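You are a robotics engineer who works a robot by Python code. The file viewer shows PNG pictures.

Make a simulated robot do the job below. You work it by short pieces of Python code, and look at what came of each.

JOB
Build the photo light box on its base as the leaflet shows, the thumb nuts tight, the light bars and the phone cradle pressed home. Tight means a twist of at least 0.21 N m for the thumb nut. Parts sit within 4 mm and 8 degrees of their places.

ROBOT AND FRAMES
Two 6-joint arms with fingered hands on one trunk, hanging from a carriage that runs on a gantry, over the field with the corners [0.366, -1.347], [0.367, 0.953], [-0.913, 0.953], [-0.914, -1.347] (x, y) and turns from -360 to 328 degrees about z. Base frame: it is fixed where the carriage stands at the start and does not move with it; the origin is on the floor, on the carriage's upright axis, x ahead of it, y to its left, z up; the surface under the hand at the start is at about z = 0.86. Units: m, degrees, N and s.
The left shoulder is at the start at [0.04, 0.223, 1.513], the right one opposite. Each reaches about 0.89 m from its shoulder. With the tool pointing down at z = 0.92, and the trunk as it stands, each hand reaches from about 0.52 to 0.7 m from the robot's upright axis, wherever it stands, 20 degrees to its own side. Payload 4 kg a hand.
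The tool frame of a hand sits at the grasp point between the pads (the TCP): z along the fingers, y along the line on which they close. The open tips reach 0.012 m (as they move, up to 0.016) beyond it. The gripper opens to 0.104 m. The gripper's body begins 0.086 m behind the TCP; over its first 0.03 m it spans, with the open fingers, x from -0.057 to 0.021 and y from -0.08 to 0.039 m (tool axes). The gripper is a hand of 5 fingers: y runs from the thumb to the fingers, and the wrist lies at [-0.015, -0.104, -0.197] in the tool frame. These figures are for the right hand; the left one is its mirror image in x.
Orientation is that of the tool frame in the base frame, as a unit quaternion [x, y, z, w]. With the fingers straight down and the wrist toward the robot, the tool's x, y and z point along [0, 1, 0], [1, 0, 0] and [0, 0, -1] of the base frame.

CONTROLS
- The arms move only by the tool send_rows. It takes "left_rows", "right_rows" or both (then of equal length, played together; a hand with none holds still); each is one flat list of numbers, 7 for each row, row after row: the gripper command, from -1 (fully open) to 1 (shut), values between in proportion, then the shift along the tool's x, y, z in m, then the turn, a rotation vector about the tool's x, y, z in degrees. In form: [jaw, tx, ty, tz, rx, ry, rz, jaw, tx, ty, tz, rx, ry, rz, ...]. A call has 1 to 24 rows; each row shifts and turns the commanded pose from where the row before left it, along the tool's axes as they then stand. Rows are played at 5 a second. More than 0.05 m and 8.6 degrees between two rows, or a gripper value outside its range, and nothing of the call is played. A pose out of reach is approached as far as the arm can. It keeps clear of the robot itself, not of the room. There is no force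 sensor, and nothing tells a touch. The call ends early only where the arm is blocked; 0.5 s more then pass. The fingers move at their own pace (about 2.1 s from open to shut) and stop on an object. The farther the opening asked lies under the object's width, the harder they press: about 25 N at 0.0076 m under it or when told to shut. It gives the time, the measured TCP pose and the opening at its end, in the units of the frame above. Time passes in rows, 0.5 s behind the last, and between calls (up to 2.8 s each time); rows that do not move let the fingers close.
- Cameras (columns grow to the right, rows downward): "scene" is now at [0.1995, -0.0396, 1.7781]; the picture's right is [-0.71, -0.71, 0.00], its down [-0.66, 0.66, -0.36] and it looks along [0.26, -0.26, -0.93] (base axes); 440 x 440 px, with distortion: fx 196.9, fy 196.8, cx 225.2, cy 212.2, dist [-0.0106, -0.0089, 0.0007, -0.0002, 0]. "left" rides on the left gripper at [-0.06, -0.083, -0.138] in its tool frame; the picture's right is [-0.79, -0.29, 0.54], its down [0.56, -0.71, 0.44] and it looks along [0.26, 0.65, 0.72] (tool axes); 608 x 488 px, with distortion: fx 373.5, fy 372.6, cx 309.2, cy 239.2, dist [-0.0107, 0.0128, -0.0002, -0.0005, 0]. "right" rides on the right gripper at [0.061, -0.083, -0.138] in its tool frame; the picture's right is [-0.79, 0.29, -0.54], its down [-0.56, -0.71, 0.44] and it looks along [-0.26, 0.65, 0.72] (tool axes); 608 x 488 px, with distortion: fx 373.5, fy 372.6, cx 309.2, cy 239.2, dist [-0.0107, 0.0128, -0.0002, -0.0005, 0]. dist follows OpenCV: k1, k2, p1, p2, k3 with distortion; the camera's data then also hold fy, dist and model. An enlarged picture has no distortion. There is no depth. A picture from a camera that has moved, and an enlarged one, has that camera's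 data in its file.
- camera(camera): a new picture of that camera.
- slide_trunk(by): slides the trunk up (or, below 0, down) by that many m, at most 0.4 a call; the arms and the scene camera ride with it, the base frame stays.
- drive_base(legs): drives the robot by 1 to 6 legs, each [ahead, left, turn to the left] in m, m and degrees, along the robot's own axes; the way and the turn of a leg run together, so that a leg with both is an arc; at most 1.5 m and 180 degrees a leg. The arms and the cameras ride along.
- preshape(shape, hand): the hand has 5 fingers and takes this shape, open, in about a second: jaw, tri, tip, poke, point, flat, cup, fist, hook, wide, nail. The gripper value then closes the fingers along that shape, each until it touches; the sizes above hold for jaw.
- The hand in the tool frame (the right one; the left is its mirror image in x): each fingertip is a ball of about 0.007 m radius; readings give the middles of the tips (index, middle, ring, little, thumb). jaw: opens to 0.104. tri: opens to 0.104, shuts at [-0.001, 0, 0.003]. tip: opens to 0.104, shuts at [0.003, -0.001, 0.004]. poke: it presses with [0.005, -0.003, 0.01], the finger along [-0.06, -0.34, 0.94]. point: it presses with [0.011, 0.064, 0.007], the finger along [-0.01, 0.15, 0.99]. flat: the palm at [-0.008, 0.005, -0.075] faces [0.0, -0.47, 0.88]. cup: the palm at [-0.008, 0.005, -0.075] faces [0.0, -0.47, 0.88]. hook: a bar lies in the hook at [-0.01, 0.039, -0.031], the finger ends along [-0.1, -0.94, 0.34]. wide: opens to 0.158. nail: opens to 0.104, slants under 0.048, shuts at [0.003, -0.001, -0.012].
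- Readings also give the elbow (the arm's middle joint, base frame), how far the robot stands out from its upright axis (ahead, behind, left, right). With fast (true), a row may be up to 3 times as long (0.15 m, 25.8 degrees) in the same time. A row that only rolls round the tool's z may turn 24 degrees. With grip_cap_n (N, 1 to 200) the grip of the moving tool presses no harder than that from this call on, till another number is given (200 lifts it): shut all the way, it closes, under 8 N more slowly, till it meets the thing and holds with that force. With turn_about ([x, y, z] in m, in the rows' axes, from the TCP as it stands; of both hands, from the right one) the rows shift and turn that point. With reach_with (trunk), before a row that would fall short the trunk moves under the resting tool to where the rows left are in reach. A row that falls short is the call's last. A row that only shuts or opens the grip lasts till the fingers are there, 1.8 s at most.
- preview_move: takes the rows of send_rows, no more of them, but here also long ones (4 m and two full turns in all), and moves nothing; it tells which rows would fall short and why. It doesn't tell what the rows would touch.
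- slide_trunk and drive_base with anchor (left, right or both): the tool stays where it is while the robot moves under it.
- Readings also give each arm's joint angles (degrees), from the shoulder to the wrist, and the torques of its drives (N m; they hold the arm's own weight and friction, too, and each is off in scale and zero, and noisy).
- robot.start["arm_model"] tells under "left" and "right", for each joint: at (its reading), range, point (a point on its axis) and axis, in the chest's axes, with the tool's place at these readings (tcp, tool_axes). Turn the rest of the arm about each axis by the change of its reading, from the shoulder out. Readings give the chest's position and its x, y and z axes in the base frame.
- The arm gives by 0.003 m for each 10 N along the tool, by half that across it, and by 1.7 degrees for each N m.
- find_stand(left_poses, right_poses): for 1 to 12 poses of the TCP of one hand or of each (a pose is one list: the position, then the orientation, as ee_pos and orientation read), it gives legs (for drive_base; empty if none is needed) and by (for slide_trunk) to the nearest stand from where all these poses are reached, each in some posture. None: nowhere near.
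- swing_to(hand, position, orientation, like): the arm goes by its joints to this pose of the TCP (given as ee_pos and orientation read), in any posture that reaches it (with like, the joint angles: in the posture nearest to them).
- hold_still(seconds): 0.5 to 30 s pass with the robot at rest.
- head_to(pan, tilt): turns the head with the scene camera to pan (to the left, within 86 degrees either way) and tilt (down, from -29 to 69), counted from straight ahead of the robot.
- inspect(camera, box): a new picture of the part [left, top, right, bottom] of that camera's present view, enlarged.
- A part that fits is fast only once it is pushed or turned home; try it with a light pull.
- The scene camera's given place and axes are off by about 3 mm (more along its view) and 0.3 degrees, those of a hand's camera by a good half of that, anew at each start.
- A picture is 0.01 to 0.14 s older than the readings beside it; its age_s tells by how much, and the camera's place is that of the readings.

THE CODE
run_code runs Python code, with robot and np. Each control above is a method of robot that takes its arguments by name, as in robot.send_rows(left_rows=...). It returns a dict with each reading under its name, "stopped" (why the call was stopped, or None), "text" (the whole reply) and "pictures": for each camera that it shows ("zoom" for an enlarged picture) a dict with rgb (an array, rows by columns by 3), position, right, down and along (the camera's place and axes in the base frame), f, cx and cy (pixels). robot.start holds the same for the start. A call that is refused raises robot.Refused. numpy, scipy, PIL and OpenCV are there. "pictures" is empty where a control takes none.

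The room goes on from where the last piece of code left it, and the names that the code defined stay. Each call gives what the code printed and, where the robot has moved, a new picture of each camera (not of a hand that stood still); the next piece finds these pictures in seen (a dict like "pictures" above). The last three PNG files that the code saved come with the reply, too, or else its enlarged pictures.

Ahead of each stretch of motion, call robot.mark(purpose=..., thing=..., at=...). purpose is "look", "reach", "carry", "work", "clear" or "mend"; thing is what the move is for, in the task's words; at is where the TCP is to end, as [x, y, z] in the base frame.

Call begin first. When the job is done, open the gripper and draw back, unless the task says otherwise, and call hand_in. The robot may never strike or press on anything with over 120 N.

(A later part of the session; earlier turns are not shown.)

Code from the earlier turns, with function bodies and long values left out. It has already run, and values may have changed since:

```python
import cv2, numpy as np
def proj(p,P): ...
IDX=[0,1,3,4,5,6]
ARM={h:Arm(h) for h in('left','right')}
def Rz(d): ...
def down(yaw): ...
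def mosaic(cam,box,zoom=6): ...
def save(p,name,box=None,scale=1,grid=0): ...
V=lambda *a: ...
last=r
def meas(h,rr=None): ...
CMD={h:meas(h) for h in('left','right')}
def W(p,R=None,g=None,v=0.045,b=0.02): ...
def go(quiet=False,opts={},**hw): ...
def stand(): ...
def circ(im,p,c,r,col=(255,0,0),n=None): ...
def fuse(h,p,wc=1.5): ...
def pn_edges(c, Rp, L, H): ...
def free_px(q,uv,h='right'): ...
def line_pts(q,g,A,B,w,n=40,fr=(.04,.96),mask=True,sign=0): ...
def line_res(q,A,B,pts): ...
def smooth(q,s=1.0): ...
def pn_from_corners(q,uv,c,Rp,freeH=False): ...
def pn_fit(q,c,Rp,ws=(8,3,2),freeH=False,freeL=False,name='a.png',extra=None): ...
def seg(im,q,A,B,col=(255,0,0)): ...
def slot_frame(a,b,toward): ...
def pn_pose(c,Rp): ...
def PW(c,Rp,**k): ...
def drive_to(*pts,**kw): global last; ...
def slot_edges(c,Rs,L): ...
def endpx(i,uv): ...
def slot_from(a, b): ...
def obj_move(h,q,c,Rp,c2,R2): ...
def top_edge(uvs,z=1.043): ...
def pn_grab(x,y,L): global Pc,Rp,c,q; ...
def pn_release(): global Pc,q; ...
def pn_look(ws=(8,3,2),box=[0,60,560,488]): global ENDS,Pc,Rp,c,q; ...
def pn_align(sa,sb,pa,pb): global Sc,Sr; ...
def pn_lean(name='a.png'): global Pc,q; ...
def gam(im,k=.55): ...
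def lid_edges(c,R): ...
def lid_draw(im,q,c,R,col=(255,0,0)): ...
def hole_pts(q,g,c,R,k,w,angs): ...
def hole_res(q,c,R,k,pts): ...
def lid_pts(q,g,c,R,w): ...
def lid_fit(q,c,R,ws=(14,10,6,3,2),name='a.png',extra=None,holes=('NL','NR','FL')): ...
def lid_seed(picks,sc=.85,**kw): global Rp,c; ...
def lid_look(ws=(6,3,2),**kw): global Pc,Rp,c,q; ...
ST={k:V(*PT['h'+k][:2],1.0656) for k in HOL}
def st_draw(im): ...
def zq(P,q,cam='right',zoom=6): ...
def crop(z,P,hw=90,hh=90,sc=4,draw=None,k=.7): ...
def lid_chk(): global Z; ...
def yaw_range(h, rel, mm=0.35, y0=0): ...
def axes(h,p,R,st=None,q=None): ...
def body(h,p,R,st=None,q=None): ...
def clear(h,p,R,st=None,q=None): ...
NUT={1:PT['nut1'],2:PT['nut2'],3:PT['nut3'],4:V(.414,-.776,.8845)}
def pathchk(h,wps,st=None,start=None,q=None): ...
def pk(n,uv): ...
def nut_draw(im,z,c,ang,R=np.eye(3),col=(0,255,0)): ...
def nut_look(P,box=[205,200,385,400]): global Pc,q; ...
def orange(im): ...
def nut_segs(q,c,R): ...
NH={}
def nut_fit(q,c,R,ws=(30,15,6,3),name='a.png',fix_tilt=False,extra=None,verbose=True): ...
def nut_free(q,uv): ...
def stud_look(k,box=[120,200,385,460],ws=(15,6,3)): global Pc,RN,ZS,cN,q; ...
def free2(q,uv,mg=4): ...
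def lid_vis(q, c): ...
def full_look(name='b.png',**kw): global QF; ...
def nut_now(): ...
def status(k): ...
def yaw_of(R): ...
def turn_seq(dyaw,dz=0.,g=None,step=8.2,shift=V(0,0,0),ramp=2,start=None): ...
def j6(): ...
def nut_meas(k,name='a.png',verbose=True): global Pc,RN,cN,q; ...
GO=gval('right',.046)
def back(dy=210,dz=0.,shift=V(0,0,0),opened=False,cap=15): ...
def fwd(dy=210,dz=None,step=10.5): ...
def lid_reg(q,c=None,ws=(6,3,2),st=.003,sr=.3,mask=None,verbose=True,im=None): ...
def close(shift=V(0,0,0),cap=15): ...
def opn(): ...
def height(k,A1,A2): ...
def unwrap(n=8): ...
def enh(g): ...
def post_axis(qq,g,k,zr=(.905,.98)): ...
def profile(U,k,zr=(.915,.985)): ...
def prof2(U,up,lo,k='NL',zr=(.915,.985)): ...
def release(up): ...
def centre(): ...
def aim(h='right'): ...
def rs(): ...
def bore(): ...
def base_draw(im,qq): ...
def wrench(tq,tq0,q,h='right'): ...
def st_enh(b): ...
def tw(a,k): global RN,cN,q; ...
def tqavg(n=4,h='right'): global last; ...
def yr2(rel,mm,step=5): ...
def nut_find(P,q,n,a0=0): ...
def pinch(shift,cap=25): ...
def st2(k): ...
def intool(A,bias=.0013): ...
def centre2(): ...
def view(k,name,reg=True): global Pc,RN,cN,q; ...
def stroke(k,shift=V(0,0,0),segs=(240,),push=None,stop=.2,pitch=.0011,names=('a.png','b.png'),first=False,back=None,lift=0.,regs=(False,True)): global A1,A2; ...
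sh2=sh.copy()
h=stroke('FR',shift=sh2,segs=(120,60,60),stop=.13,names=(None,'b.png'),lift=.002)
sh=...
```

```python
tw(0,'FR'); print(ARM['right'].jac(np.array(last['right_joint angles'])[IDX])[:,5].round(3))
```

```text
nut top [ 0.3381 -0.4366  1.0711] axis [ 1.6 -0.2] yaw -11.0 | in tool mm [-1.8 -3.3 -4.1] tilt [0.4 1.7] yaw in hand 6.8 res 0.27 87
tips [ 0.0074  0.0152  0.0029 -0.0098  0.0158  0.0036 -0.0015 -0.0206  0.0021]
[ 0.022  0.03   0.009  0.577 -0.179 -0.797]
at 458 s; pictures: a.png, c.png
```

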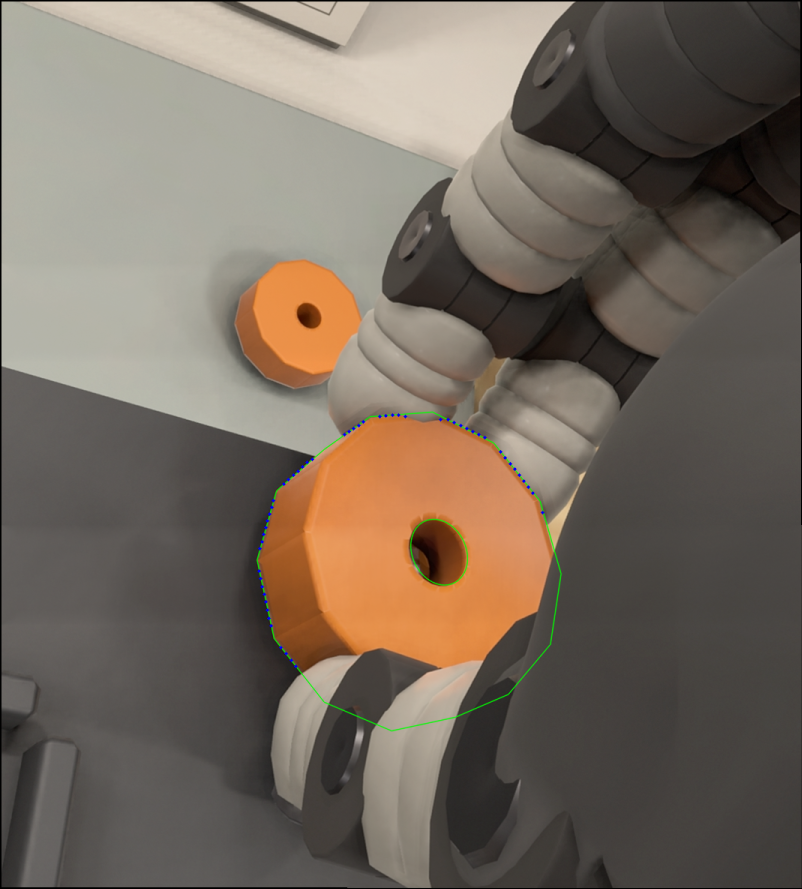

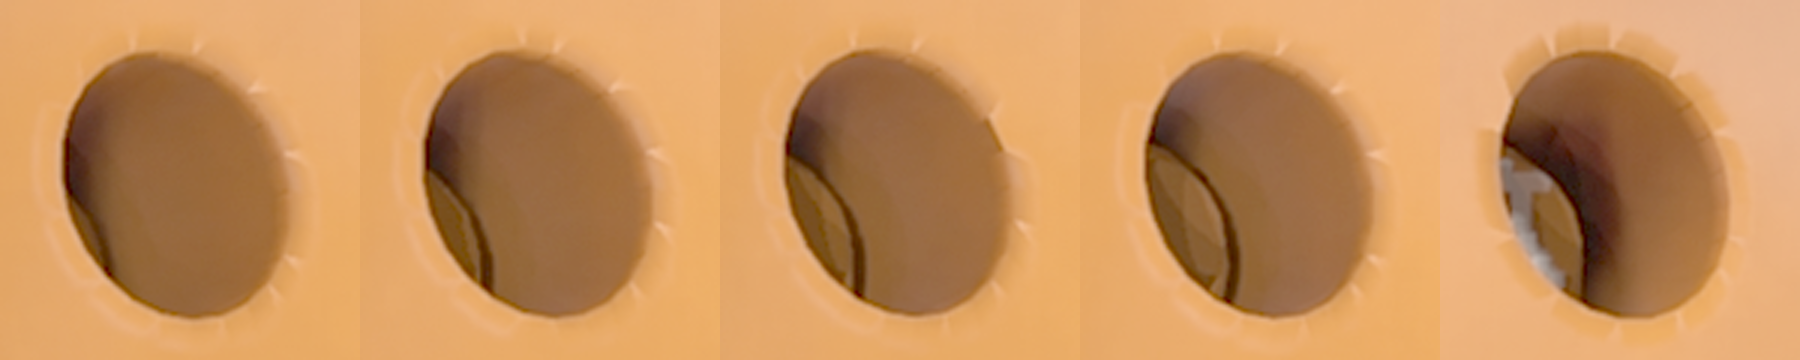

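```python
tqA=np.array(last['right_joint torques'])
tw(15,'FR')
```

```text
right t 459.6 p [ 0.3417 -0.4364  1.0681] err mm [0.3 0.7 3.5] deg [ 0.1 -0.2  0.6] open 0.0192 q [17.9, 2.0, 0.0, 87.0, -17.4, -73.2, 32.4] tq [8.0, 1.98, -0.53, 4.22, -0.75, 0.39, 0.28]
nut top [ 0.3377 -0.4364  1.0708] axis [ 1.4 -0.4] yaw -26.6 | in tool mm [-1.5 -3.3 -4. ] tilt [0.6 1.4] yaw in hand 6.1 res 0.24 89
tips [ 0.0074  0.0152  0.0029 -0.0104  0.0151  0.0044 -0.0011 -0.0209  0.0028]
at 460 s; pictures: scene, right, a.png, c.png
```

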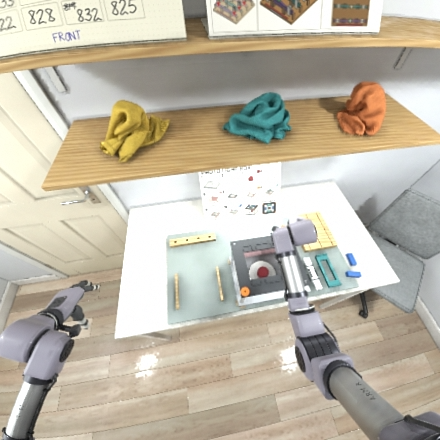

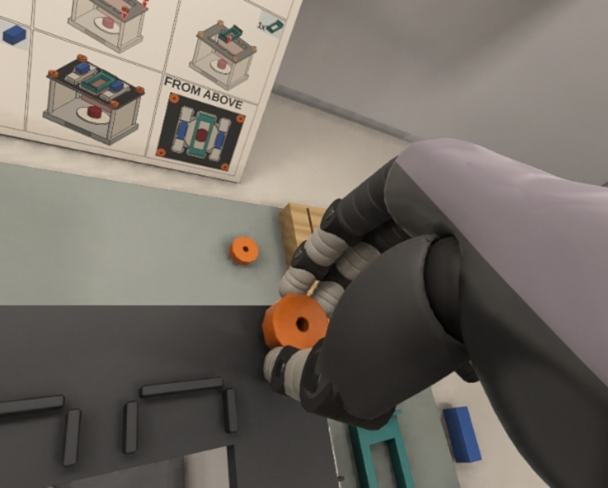

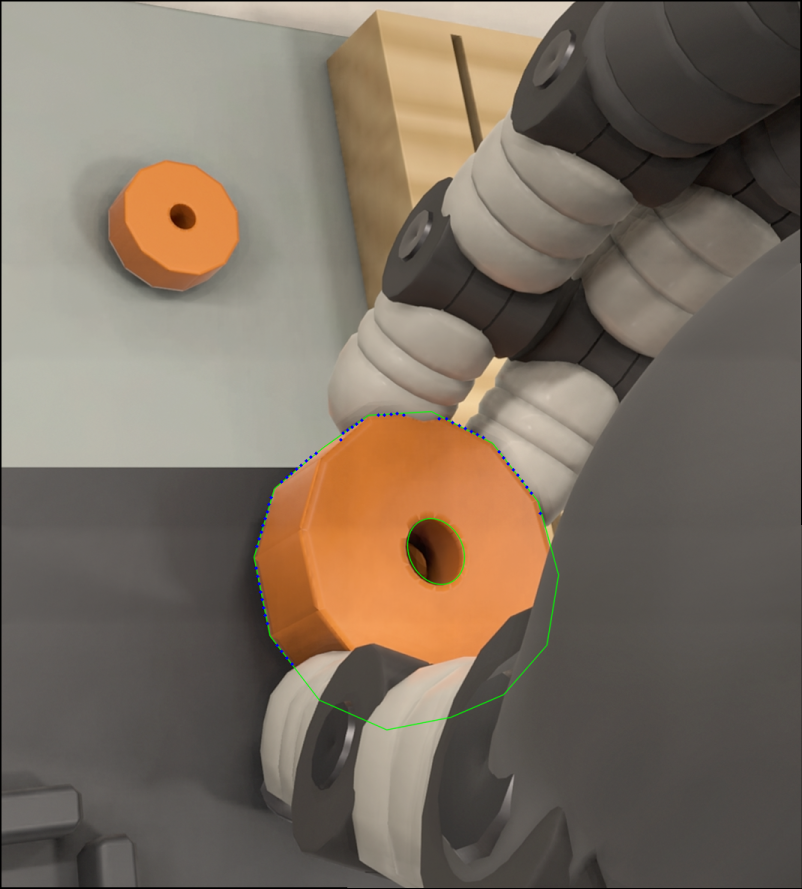

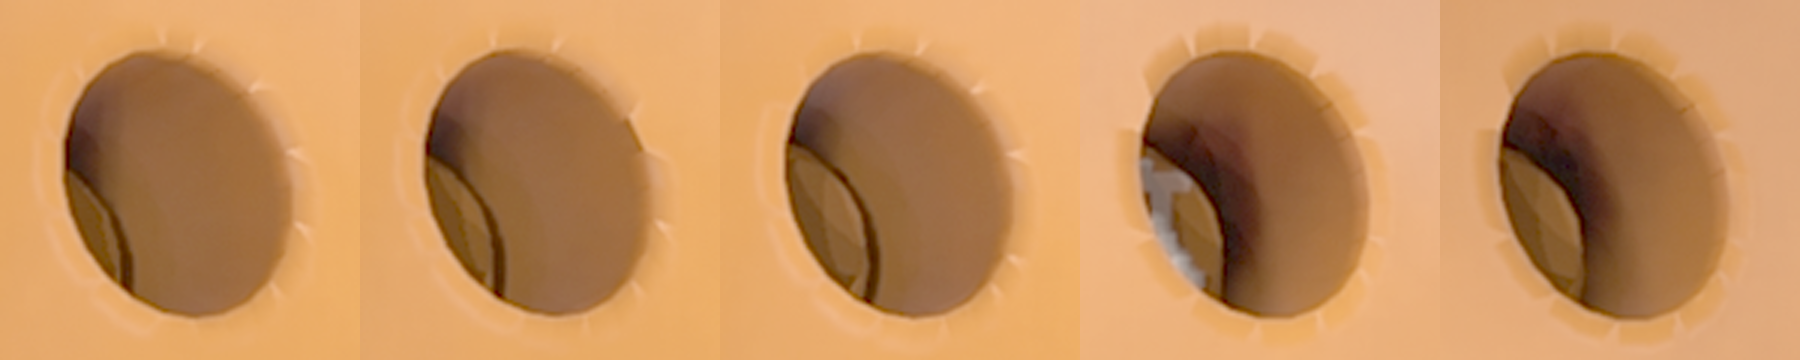

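```python
tw(18,'FR')
```

```text
right t 460.8 p [ 0.3428 -0.4375  1.0676] err mm [1.3 0.1 3. ] deg [-0.1 -0.1  0.5] open 0.0192 q [20.9, -1.3, 0.0, 81.0, -29.6, -77.8, 50.6] tq [8.33, 1.43, -0.2, 4.06, -0.75, -0.02, 0.39]
nut top [ 0.339  -0.4355  1.0703] axis [ 1.1 -0.7] yaw -44.2 | in tool mm [-1.3 -3.3 -4. ] tilt [0.4 1.3] yaw in hand 6.5 res 0.24 92
tips [ 0.0074  0.0152  0.0029 -0.0104  0.0151  0.0044 -0.0011 -0.0209  0.0028]
at 461 s; pictures: scene, right, a.png, c.png
```

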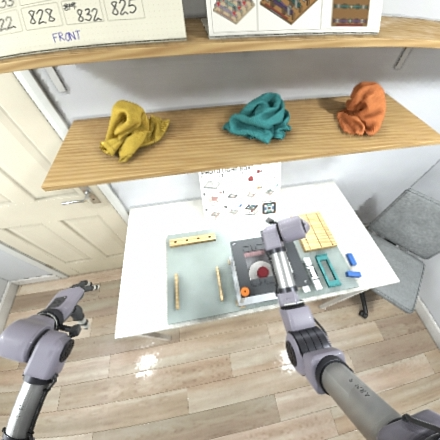

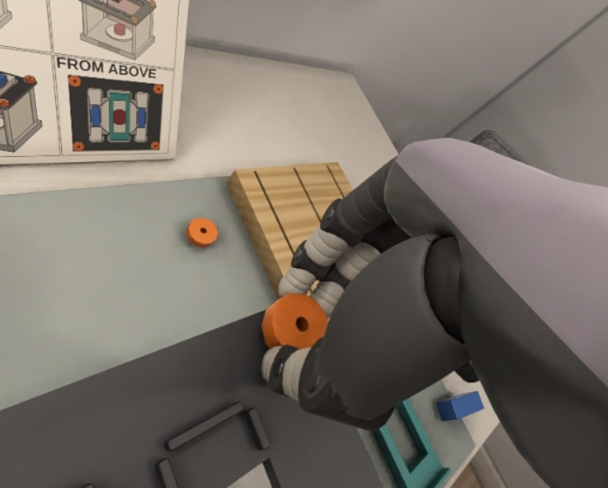

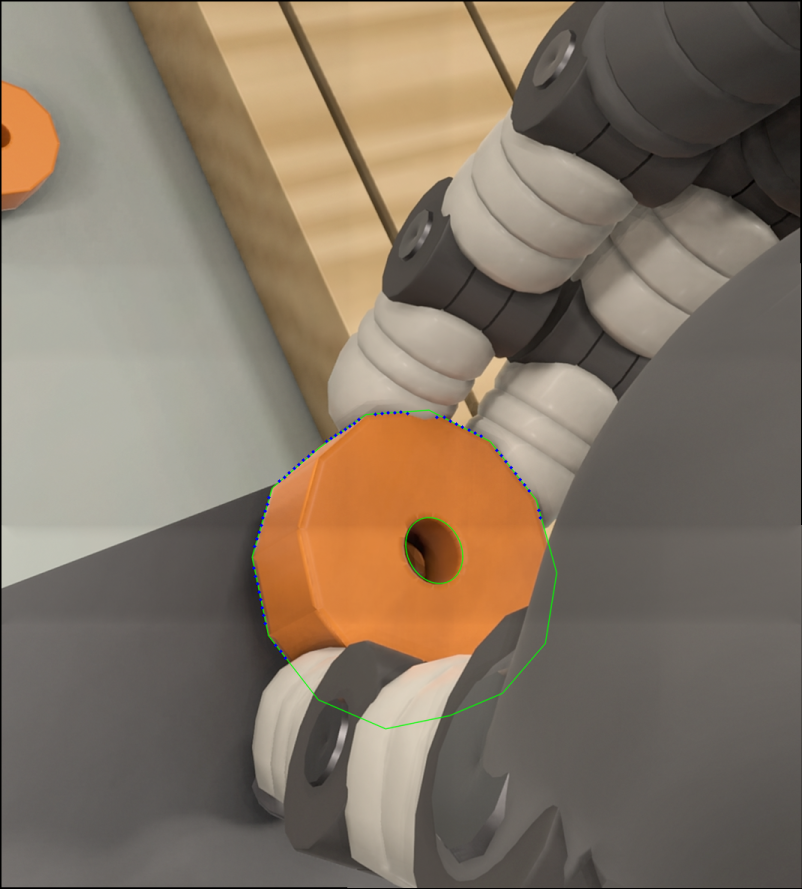

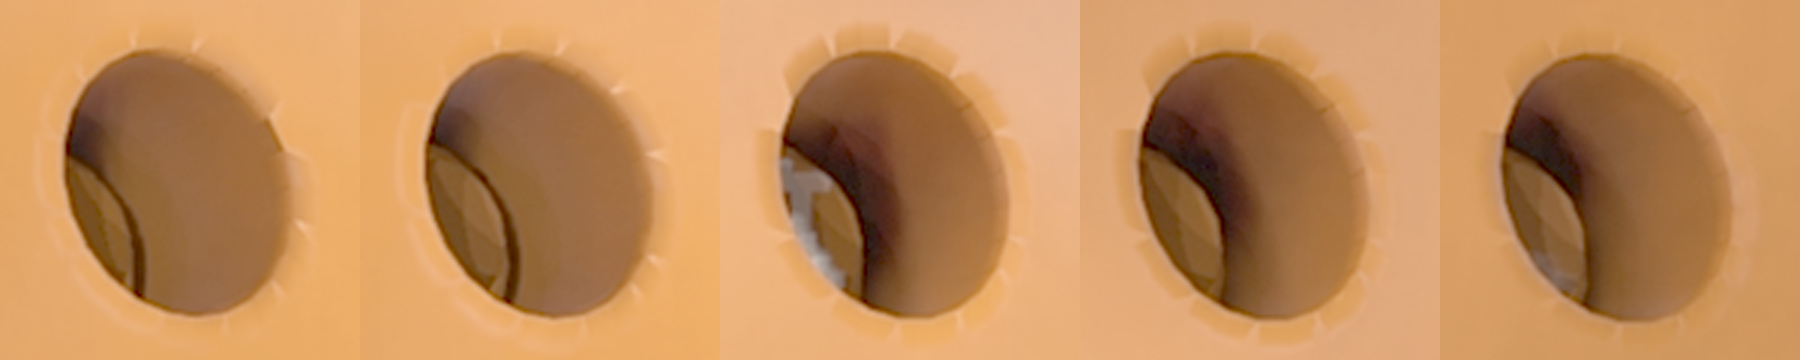

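```python
tqe=tqavg(3); qj=np.array(last['right_joint angles'])[IDX]
robot.mark(purpose='clear',thing='thumb nut',at=[float(x) for x in CMD['right'][0]+V(0,0,.008)])
rs(); print(CMD['right'][0],meas('right')[0])
p,R=CMD['right']; up=meas('right')[0][2]-p[2]+.003
release(up); tqf=tqavg(3); print(wrench(tqe,tqf,qj))
A1=view('FR','a.png',reg=False); bore()
```

```text
[[ 8.33  1.43 -0.2   4.06 -0.75 -0.02  0.39]
 [ 8.02  0.73 -0.16  4.52 -0.59  0.13  0.36]
 [ 8.28  0.55 -0.26  4.55 -0.56  0.12  0.29]]
[ 0.341  -0.4378  1.0646] [ 0.3429 -0.4373  1.0676]
[[10.79  0.51 -0.26  7.14 -1.22  0.69  0.01]
 [10.59  0.93 -0.04  7.33 -1.22  0.69  0.  ]
 [10.62  0.7  -0.19  7.42 -1.25  0.75  0.  ]]
(array([ 0.91, -1.09, -6.82, -0.49]), array([0.62, 0.65, 0.79, 0.05]))
  raw top: size 16.23 axis 15.02 off [0.1 1.1] TCPz 1.0703 in tool [-0.5 -3.6 -1.6] tilt [0.1 0.5] phase 7.9
at 465 s; pictures: scene, right, a.png, c.png
```

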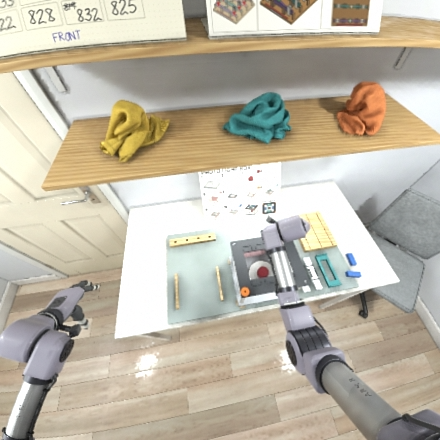

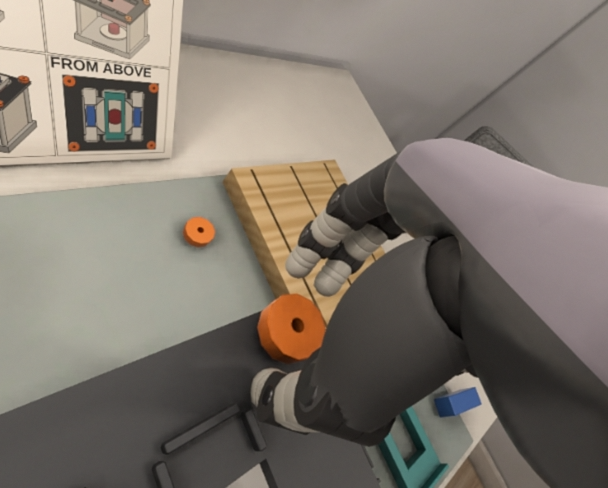

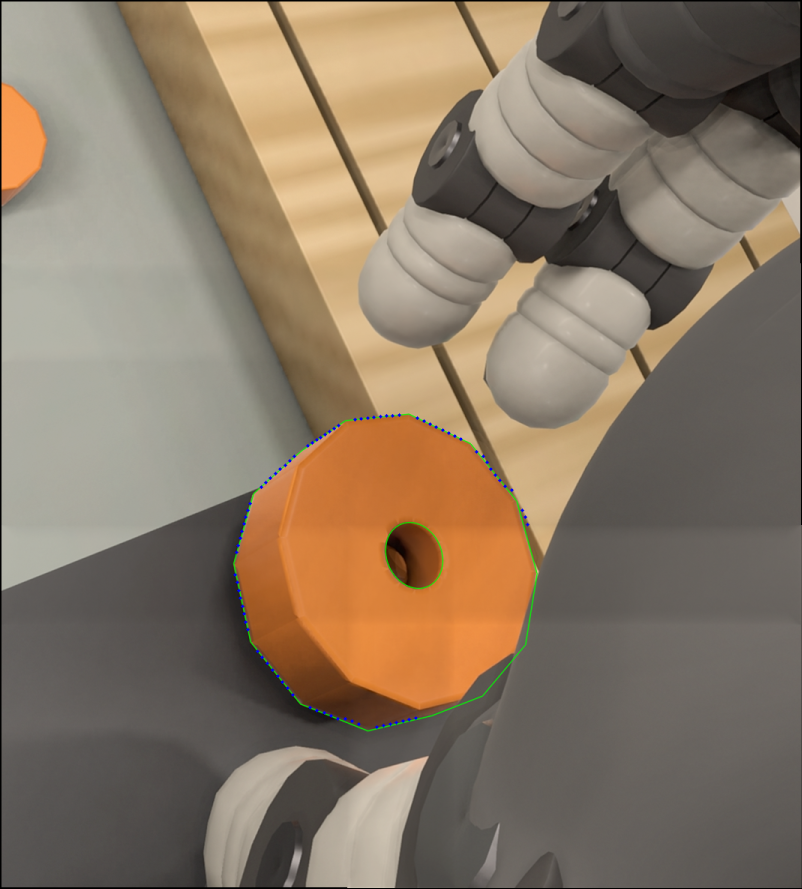

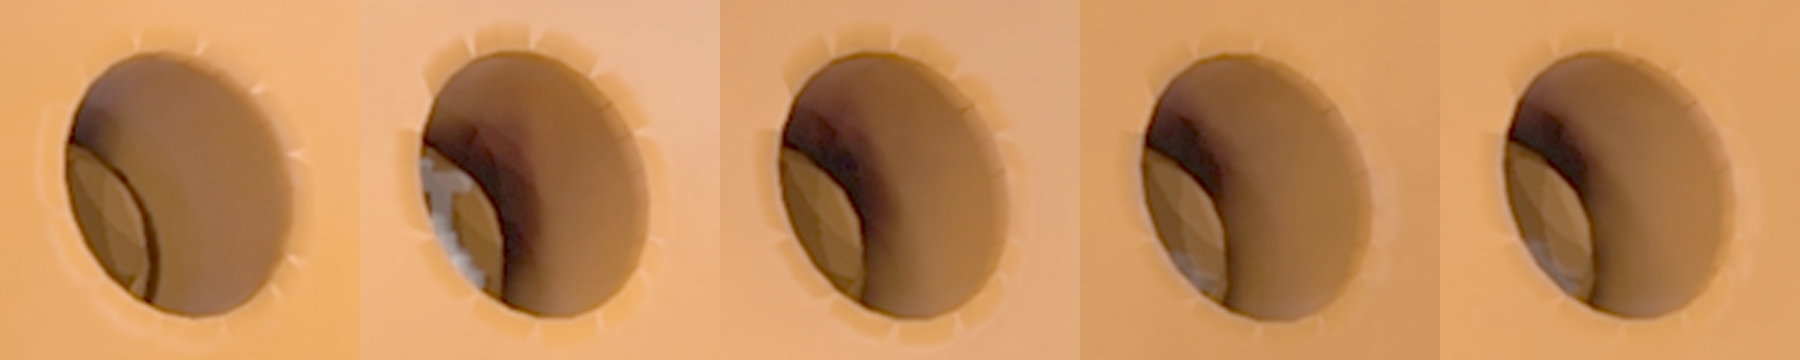

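```python
res=[]
for yaw in (24.8,54.8,84.8):
  for rx in (.46,.5,.54,.57):
    for ry in (-.26,-.3,-.34,-.38):
        P=NUT[2]-V(0,0,.0015)-down(yaw)@V(-.0015,-.001,0); st=np.array([P[0]-rx,P[1]-ry,-.2,1.513])
        out=[clear('right',P+V(0,0,dz),down(yaw),st) for dz in (0,.05,.1,.15,.214)]
        res.append((yaw,rx,ry,min(o[1] for o in out),min((o[0] for o in out),key=lambda c:c[0])))
for r in res:
    if r[3]>.2 and r[4][0]>.015: print(r)
```

```text
(54.8, 0.46, -0.26, 1.52, (0.021, 'thumb', 'rack'))
(54.8, 0.46, -0.3, 1.72, (0.021, 'thumb', 'rack'))
(54.8, 0.46, -0.34, 1.55, (0.021, 'thumb', 'rack'))
(54.8, 0.46, -0.38, 1.33, (0.021, 'thumb', 'rack'))
(54.8, 0.5, -0.26, 1.46, (0.021, 'thumb', 'rack'))
(54.8, 0.5, -0.3, 1.42, (0.021, 'thumb', 'rack'))
(54.8, 0.5, -0.34, 1.21, (0.021, 'thumb', 'rack'))
(54.8, 0.5, -0.38, 0.92, (0.021, 'thumb', 'rack'))
(54.8, 0.54, -0.26, 1.13, (0.021, 'thumb', 'rack'))
(54.8, 0.54, -0.3, 0.92, (0.021, 'thumb', 'rack'))
(54.8, 0.54, -0.34, 0.56, (0.02, 'wrist', 'shelf'))
(54.8, 0.57, -0.26, 0.52, (0.021, 'thumb', 'rack'))
at 465 s; pictures: none, as the robot has not moved
```

```python
rs(); p,R=CMD['right']; S=stand()
Y2=54.8; Pk=NUT[2]-V(0,0,.0015)-down(Y2)@V(-.0015,-.001,0)
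wps=[W(p+V(0,0,.026),R,GO,v=.02,b=.012),W((S[0]+.50,S[1]-.30,1.10),down(Y2),GO)]
print(pathchk('right',wps))
S1=np.array([Pk[0]-.54,Pk[1]+.30,-.2,1.513])
Phov=Pk+V(0,0,.04)
print(pathchk('right',[W(Phov,down(Y2))],st=S1,start=(V(S1[0]+.5,S1[1]-.3,1.10),down(Y2))))
robot.mark(purpose='reach',thing='thumb nut',at=[float(x) for x in Pk])
go(right=wps)
drive_to(S1[:2])
rs()
wps=[W(Phov,down(Y2),GO)]
print(pathchk('right',wps))
go(right=wps)
NH['c']=V(-.0015,-.001,.0385); 
Pc=mosaic('right',[150,220,330,420],6); q=fuse('right',Pc)
cN,RN=nut_fit(q,NUT[2],Rz(Y2))
```

```text
(18, ((0.047, 'thumb', 'nFR'), array([ 0.342, -0.438,  1.08 ])), 1.44)
(7, ((0.05, 'palm', 'leaf'), array([ 0.468, -0.507,  0.926])), 1.4)
["right joints allow a turn about the tool's z of: [170.0, -40.0]"]
right t 468.5 p [ 0.2701 -0.3954  1.0997] err mm [-0.8  1.3 -0.3] deg [ 0.1 -0.1 -0.1] open 0.0462 q [13.8, 22.4, 0.0, 103.4, 51.5, -89.8, -42.8] tq [9.16, 4.03, -0.37, 6.4, -0.23, 0.62, 0.08]
stand [-0.0722 -0.2074 -0.2005  1.5118]
left [0.3441 0.1931 1.0995]
right [ 0.4275 -0.5057  1.1002]
(7, ((0.05, 'palm', 'leaf'), array([ 0.468, -0.507,  0.926])), 1.41)
["right joints allow a turn about the tool's z of: [160.0, -30.0]"]
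right t 472.8 p [ 0.4674 -0.5076  0.9255] err mm [-0.7 -0.3 -0.5] deg [ 0.1 -0.  -0.3] open 0.0462 q [23.2, 13.3, 0.0, 60.7, 46.7, -68.6, -69.4] tq [10.62, 3.64, -0.55, 6.94, -0.08, 0.43, 0.02]
nut top [ 0.4688 -0.51    0.8878] axis [0.3 0.3] yaw 54.9 | in tool mm [-2.5 -1.7 38.1] tilt [-0.1  0.5] yaw in hand 0.3 res 0.29 122
at 473 s; pictures: scene, right, left, a.png
```

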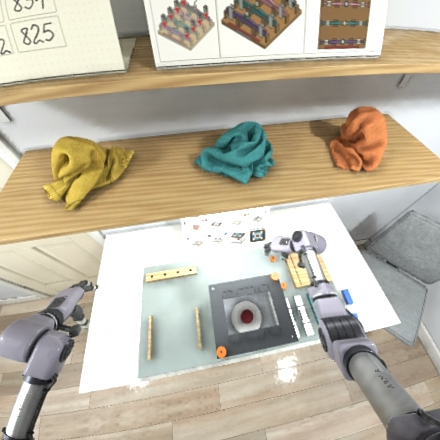

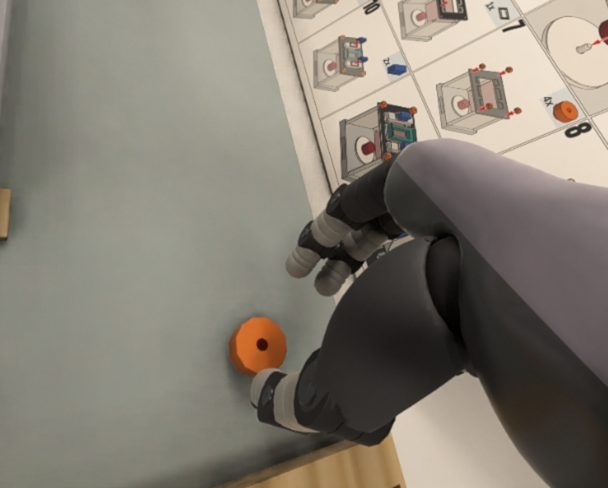

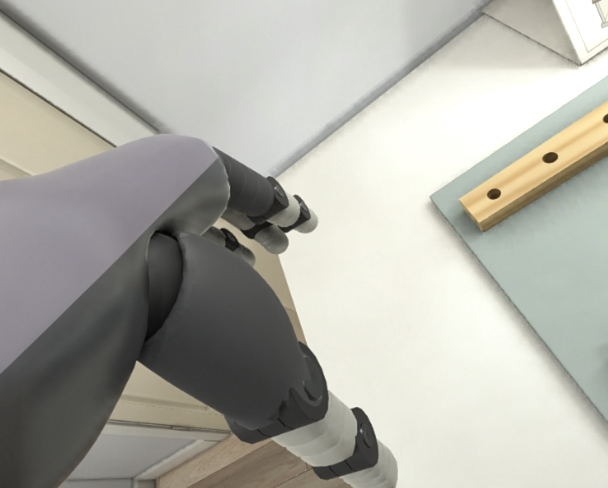

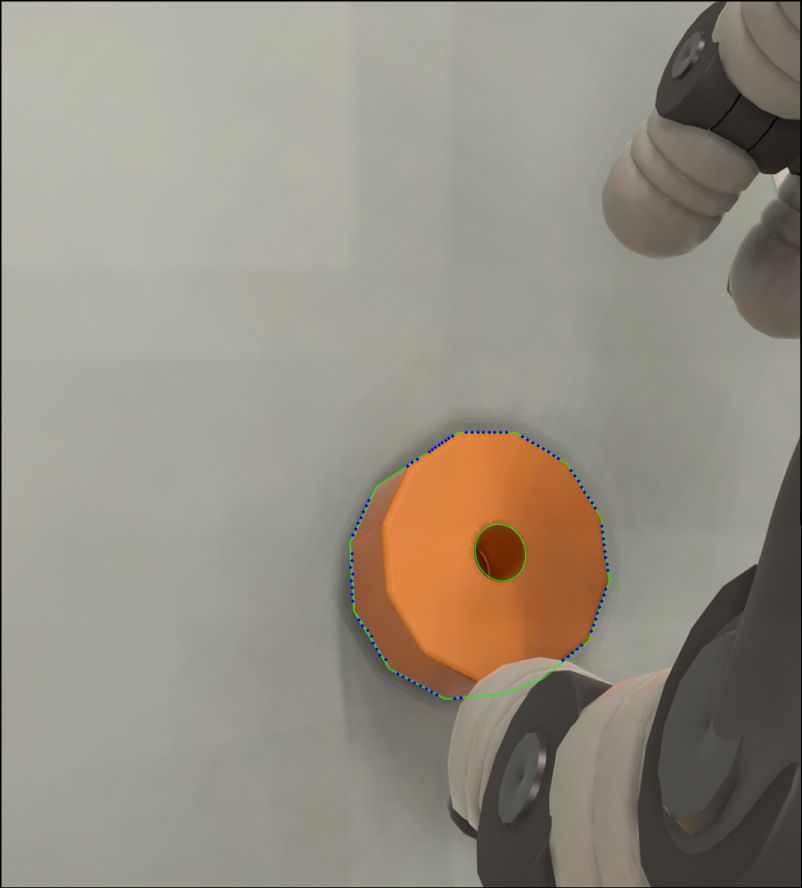

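```python
p,R=CMD['right']
go(right=[W(p+R@V(-.001,-.0002,.0398),R,GO,v=.015)])
NH['c']=V(-.0015,-.0015,-.0015)
nut_look(None); cN,RN=nut_fit(q,q['tp']+q['tR']@NH['c'],q['tR']@NH['R'],ws=(25,12,6,3))
d=intool((0,0,NH['c']))-V(-.0018,-.0013,-.001); print(d*1000)
```

```text
["right joints allow a turn about the tool's z of: [150.0, -10.0]"]
right t 474.0 p [ 0.4695 -0.508   0.8857] err mm [ 0.7  0.  -0.5] deg [ 0.2 -0.1 -0.3] open 0.0462 q [28.3, 12.3, 0.0, 45.4, 49.0, -61.9, -78.1] tq [11.22, 3.01, -0.09, 6.34, -0.12, 0.31, 0.05]
nut top [ 0.4695 -0.5101  0.8868] axis [-0.1 -0.1] yaw 55.7 | in tool mm [-1.5 -1.6 -0.9] tilt [ 0.  -0.1] yaw in hand 1.0 res 0.23 105
[-0.3328  0.4801  1.4444]
at 474 s; pictures: scene, right, a.png
```

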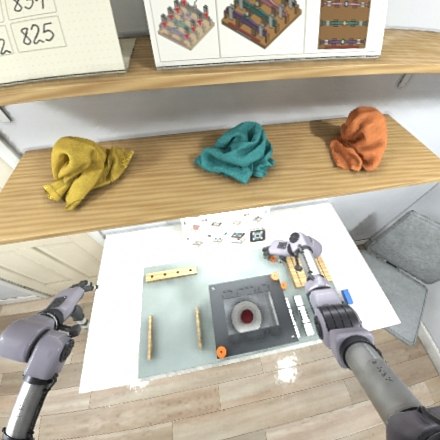

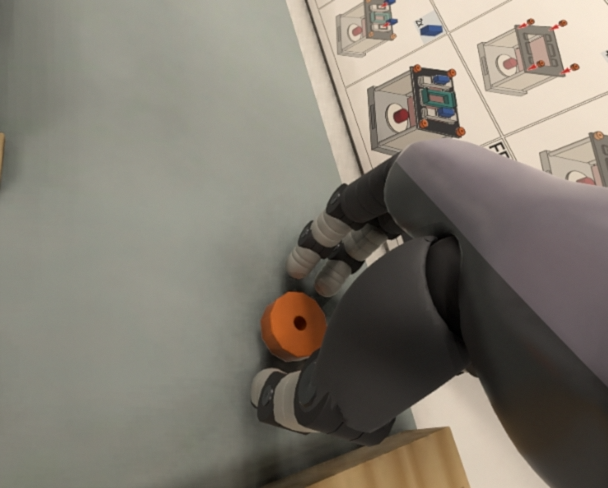

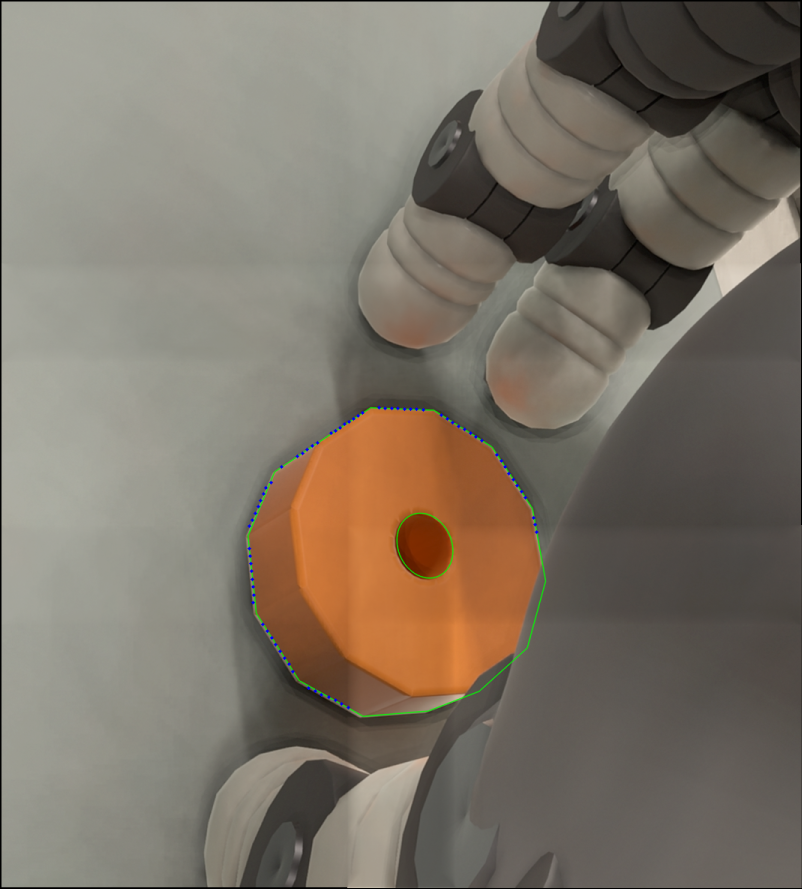

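```python
pinch(V(0,0,-.0003),15)
robot.mark(purpose='carry',thing='thumb nut',at=[float(x) for x in ST['FL']+V(0,0,.008)])
rs(); p,R=CMD['right']; S=stand()
wps=[W(p+V(0,0,.03),R,v=.015,b=.015),W((S[0]+.50,S[1]-.32,1.102),down(80))]
print(pathchk('right',wps))
nut_look(None); cN,RN=nut_fit(q,q['tp']+q['tR']@NH['c'],q['tR']@NH['R'],ws=(25,12,6,3))
assert .017<last['right_opening']<.024 if 'right_opening' in last else True
go(right=wps)
nut_look(None); cN,RN=nut_fit(q,q['tp']+q['tR']@NH['c'],q['tR']@NH['R'],ws=(25,12,6,3))
```

```text
["right joints allow a turn about the tool's z of: [150.0, -10.0]"]
right t 476.1 p [ 0.4695 -0.5078  0.8859] err mm [0.7 0.2 0. ] deg [ 0.2 -0.1 -0.3] open 0.023 q [28.2, 12.3, 0.0, 45.6, 48.9, -61.9, -78.0] tq [10.98, 3.02, -0.45, 6.37, -0.09, 0.22, 0.02]
(9, ((0.013, 'wrist', 'shelf'), array([ 0.428, -0.528,  1.102])), 0.8)
nut top [ 0.471  -0.5091  0.8864] axis [0.8 0.1] yaw 55.8 | in tool mm [-2.2  0.3 -0.6] tilt [-0.5  0.6] yaw in hand 1.2 res 0.36 79
["right joints allow a turn about the tool's z of: [190.0, -20.0]"]
right t 478.4 p [ 0.4291 -0.5279  1.1026] err mm [ 0.9 -0.2  0.6] deg [-0.2  0.1  0. ] open 0.0225 q [22.7, 24.3, 0.0, 91.2, 61.7, -103.1, -67.4] tq [10.69, 4.91, -0.42, 6.03, 0.03, 0.29, 0.06]
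nut top [ 0.4298 -0.5282  1.1044] axis [-1.1  1.9] yaw 80.0 | in tool mm [-1.7 -0.8 -2.2] tilt [1.4 1.5] yaw in hand -0.1 res 0.39 77
at 478 s; pictures: scene, right, a.png
```

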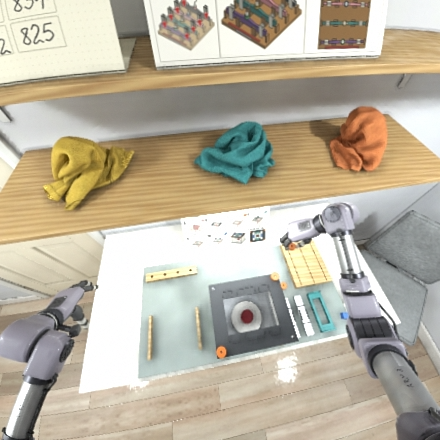

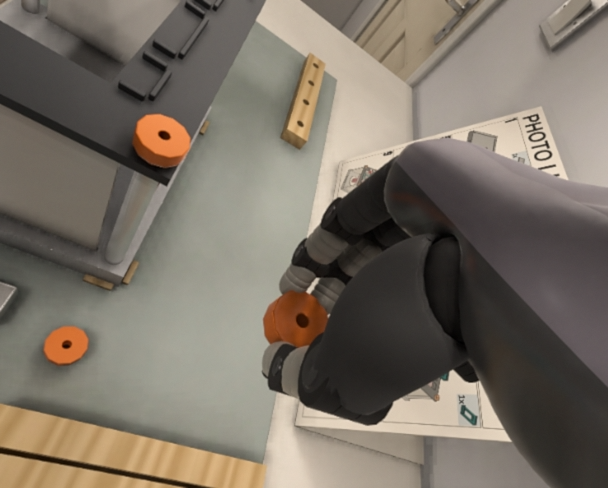

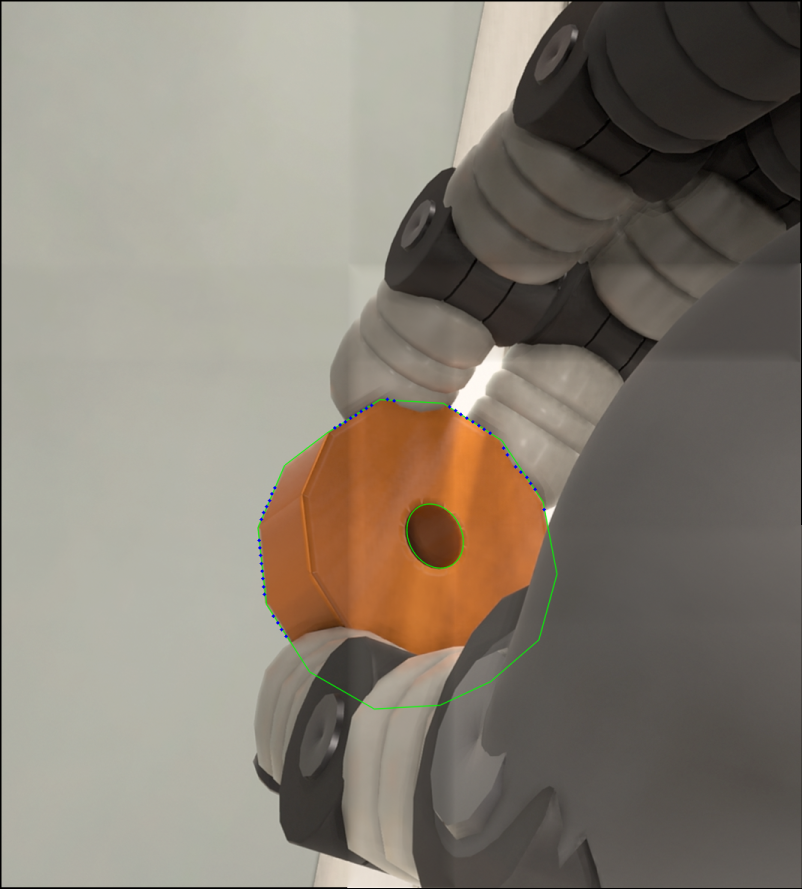

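```python
drive_to(ST['FL'][:2]-V(.57,-.34))
rs()
Ph=ST['FL']+V(0,0,.036)-down(92)@V(-.0019,-.0004,-.003)
r=pathchk('right',[W(Ph,down(92),v=.03)]); print(r); assert r[1][0][0]>.025 and r[2]>.2
go(right=[W(Ph,down(92),v=.03)])
full_look()
stud_look('FL')
qq={**Pc,**{a:QF[a] for a in('position','right','down','along','tp','tR')}}
def stud_crop(k):
    im=gam(qq['rgb'],.8); s=ST[k]
    circ(im,qq,s,.003,(0,255,0),n=V(0,0,1)); circ(im,qq,s-V(0,0,.01),.0045,(255,0,0),n=V(0,0,1))
    u=proj(qq,s-V(0,0,.005)); x0,y0=int(u[0]-110),int(u[1]-110)
    save(np.hstack([gam(qq['rgb'],.8)[y0:y0+220,x0:x0+220],im[y0:y0+220,x0:x0+220]]),'c.png',scale=3.2); print(x0,y0); return V(x0,y0)
o0=stud_crop('FL')
```

```text
stand [-0.2318  0.1319 -0.0286  1.5128]
left [0.1831 0.5342 1.1001]
right [ 0.2701 -0.1861  1.1029]
(5, ((0.052, 'wrist', 'shelf'), array([ 0.337, -0.206,  1.099])), 0.52)
["right joints allow a turn about the tool's z of: [240.0, -20.0]"]
right t 483.1 p [ 0.3381 -0.2043  1.0986] err mm [ 1.2  1.8 -0. ] deg [0.1 0.1 0.2] open 0.0225 q [43.5, 18.4, 0.0, 57.3, 51.6, -107.0, -92.3] tq [13.95, 3.42, -0.19, 6.43, 0.01, -0.05, 0.06]
reg: TCP shift mm [-1.1  1.1 -0.4] rot [-0.11  0.01  0.35] res 0.13 0.26 [6, 41, 17, 40, 40]
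nut top [ 0.3394 -0.2062  1.1008] axis [-0.5  1.4] yaw 92.3 | in tool mm [-1.8 -1.1 -2.4] tilt [0.6 1.4] yaw in hand 0.2 res 0.31 85
732 750
at 483 s; pictures: scene, right, left, b.png, a.png, c.png
```

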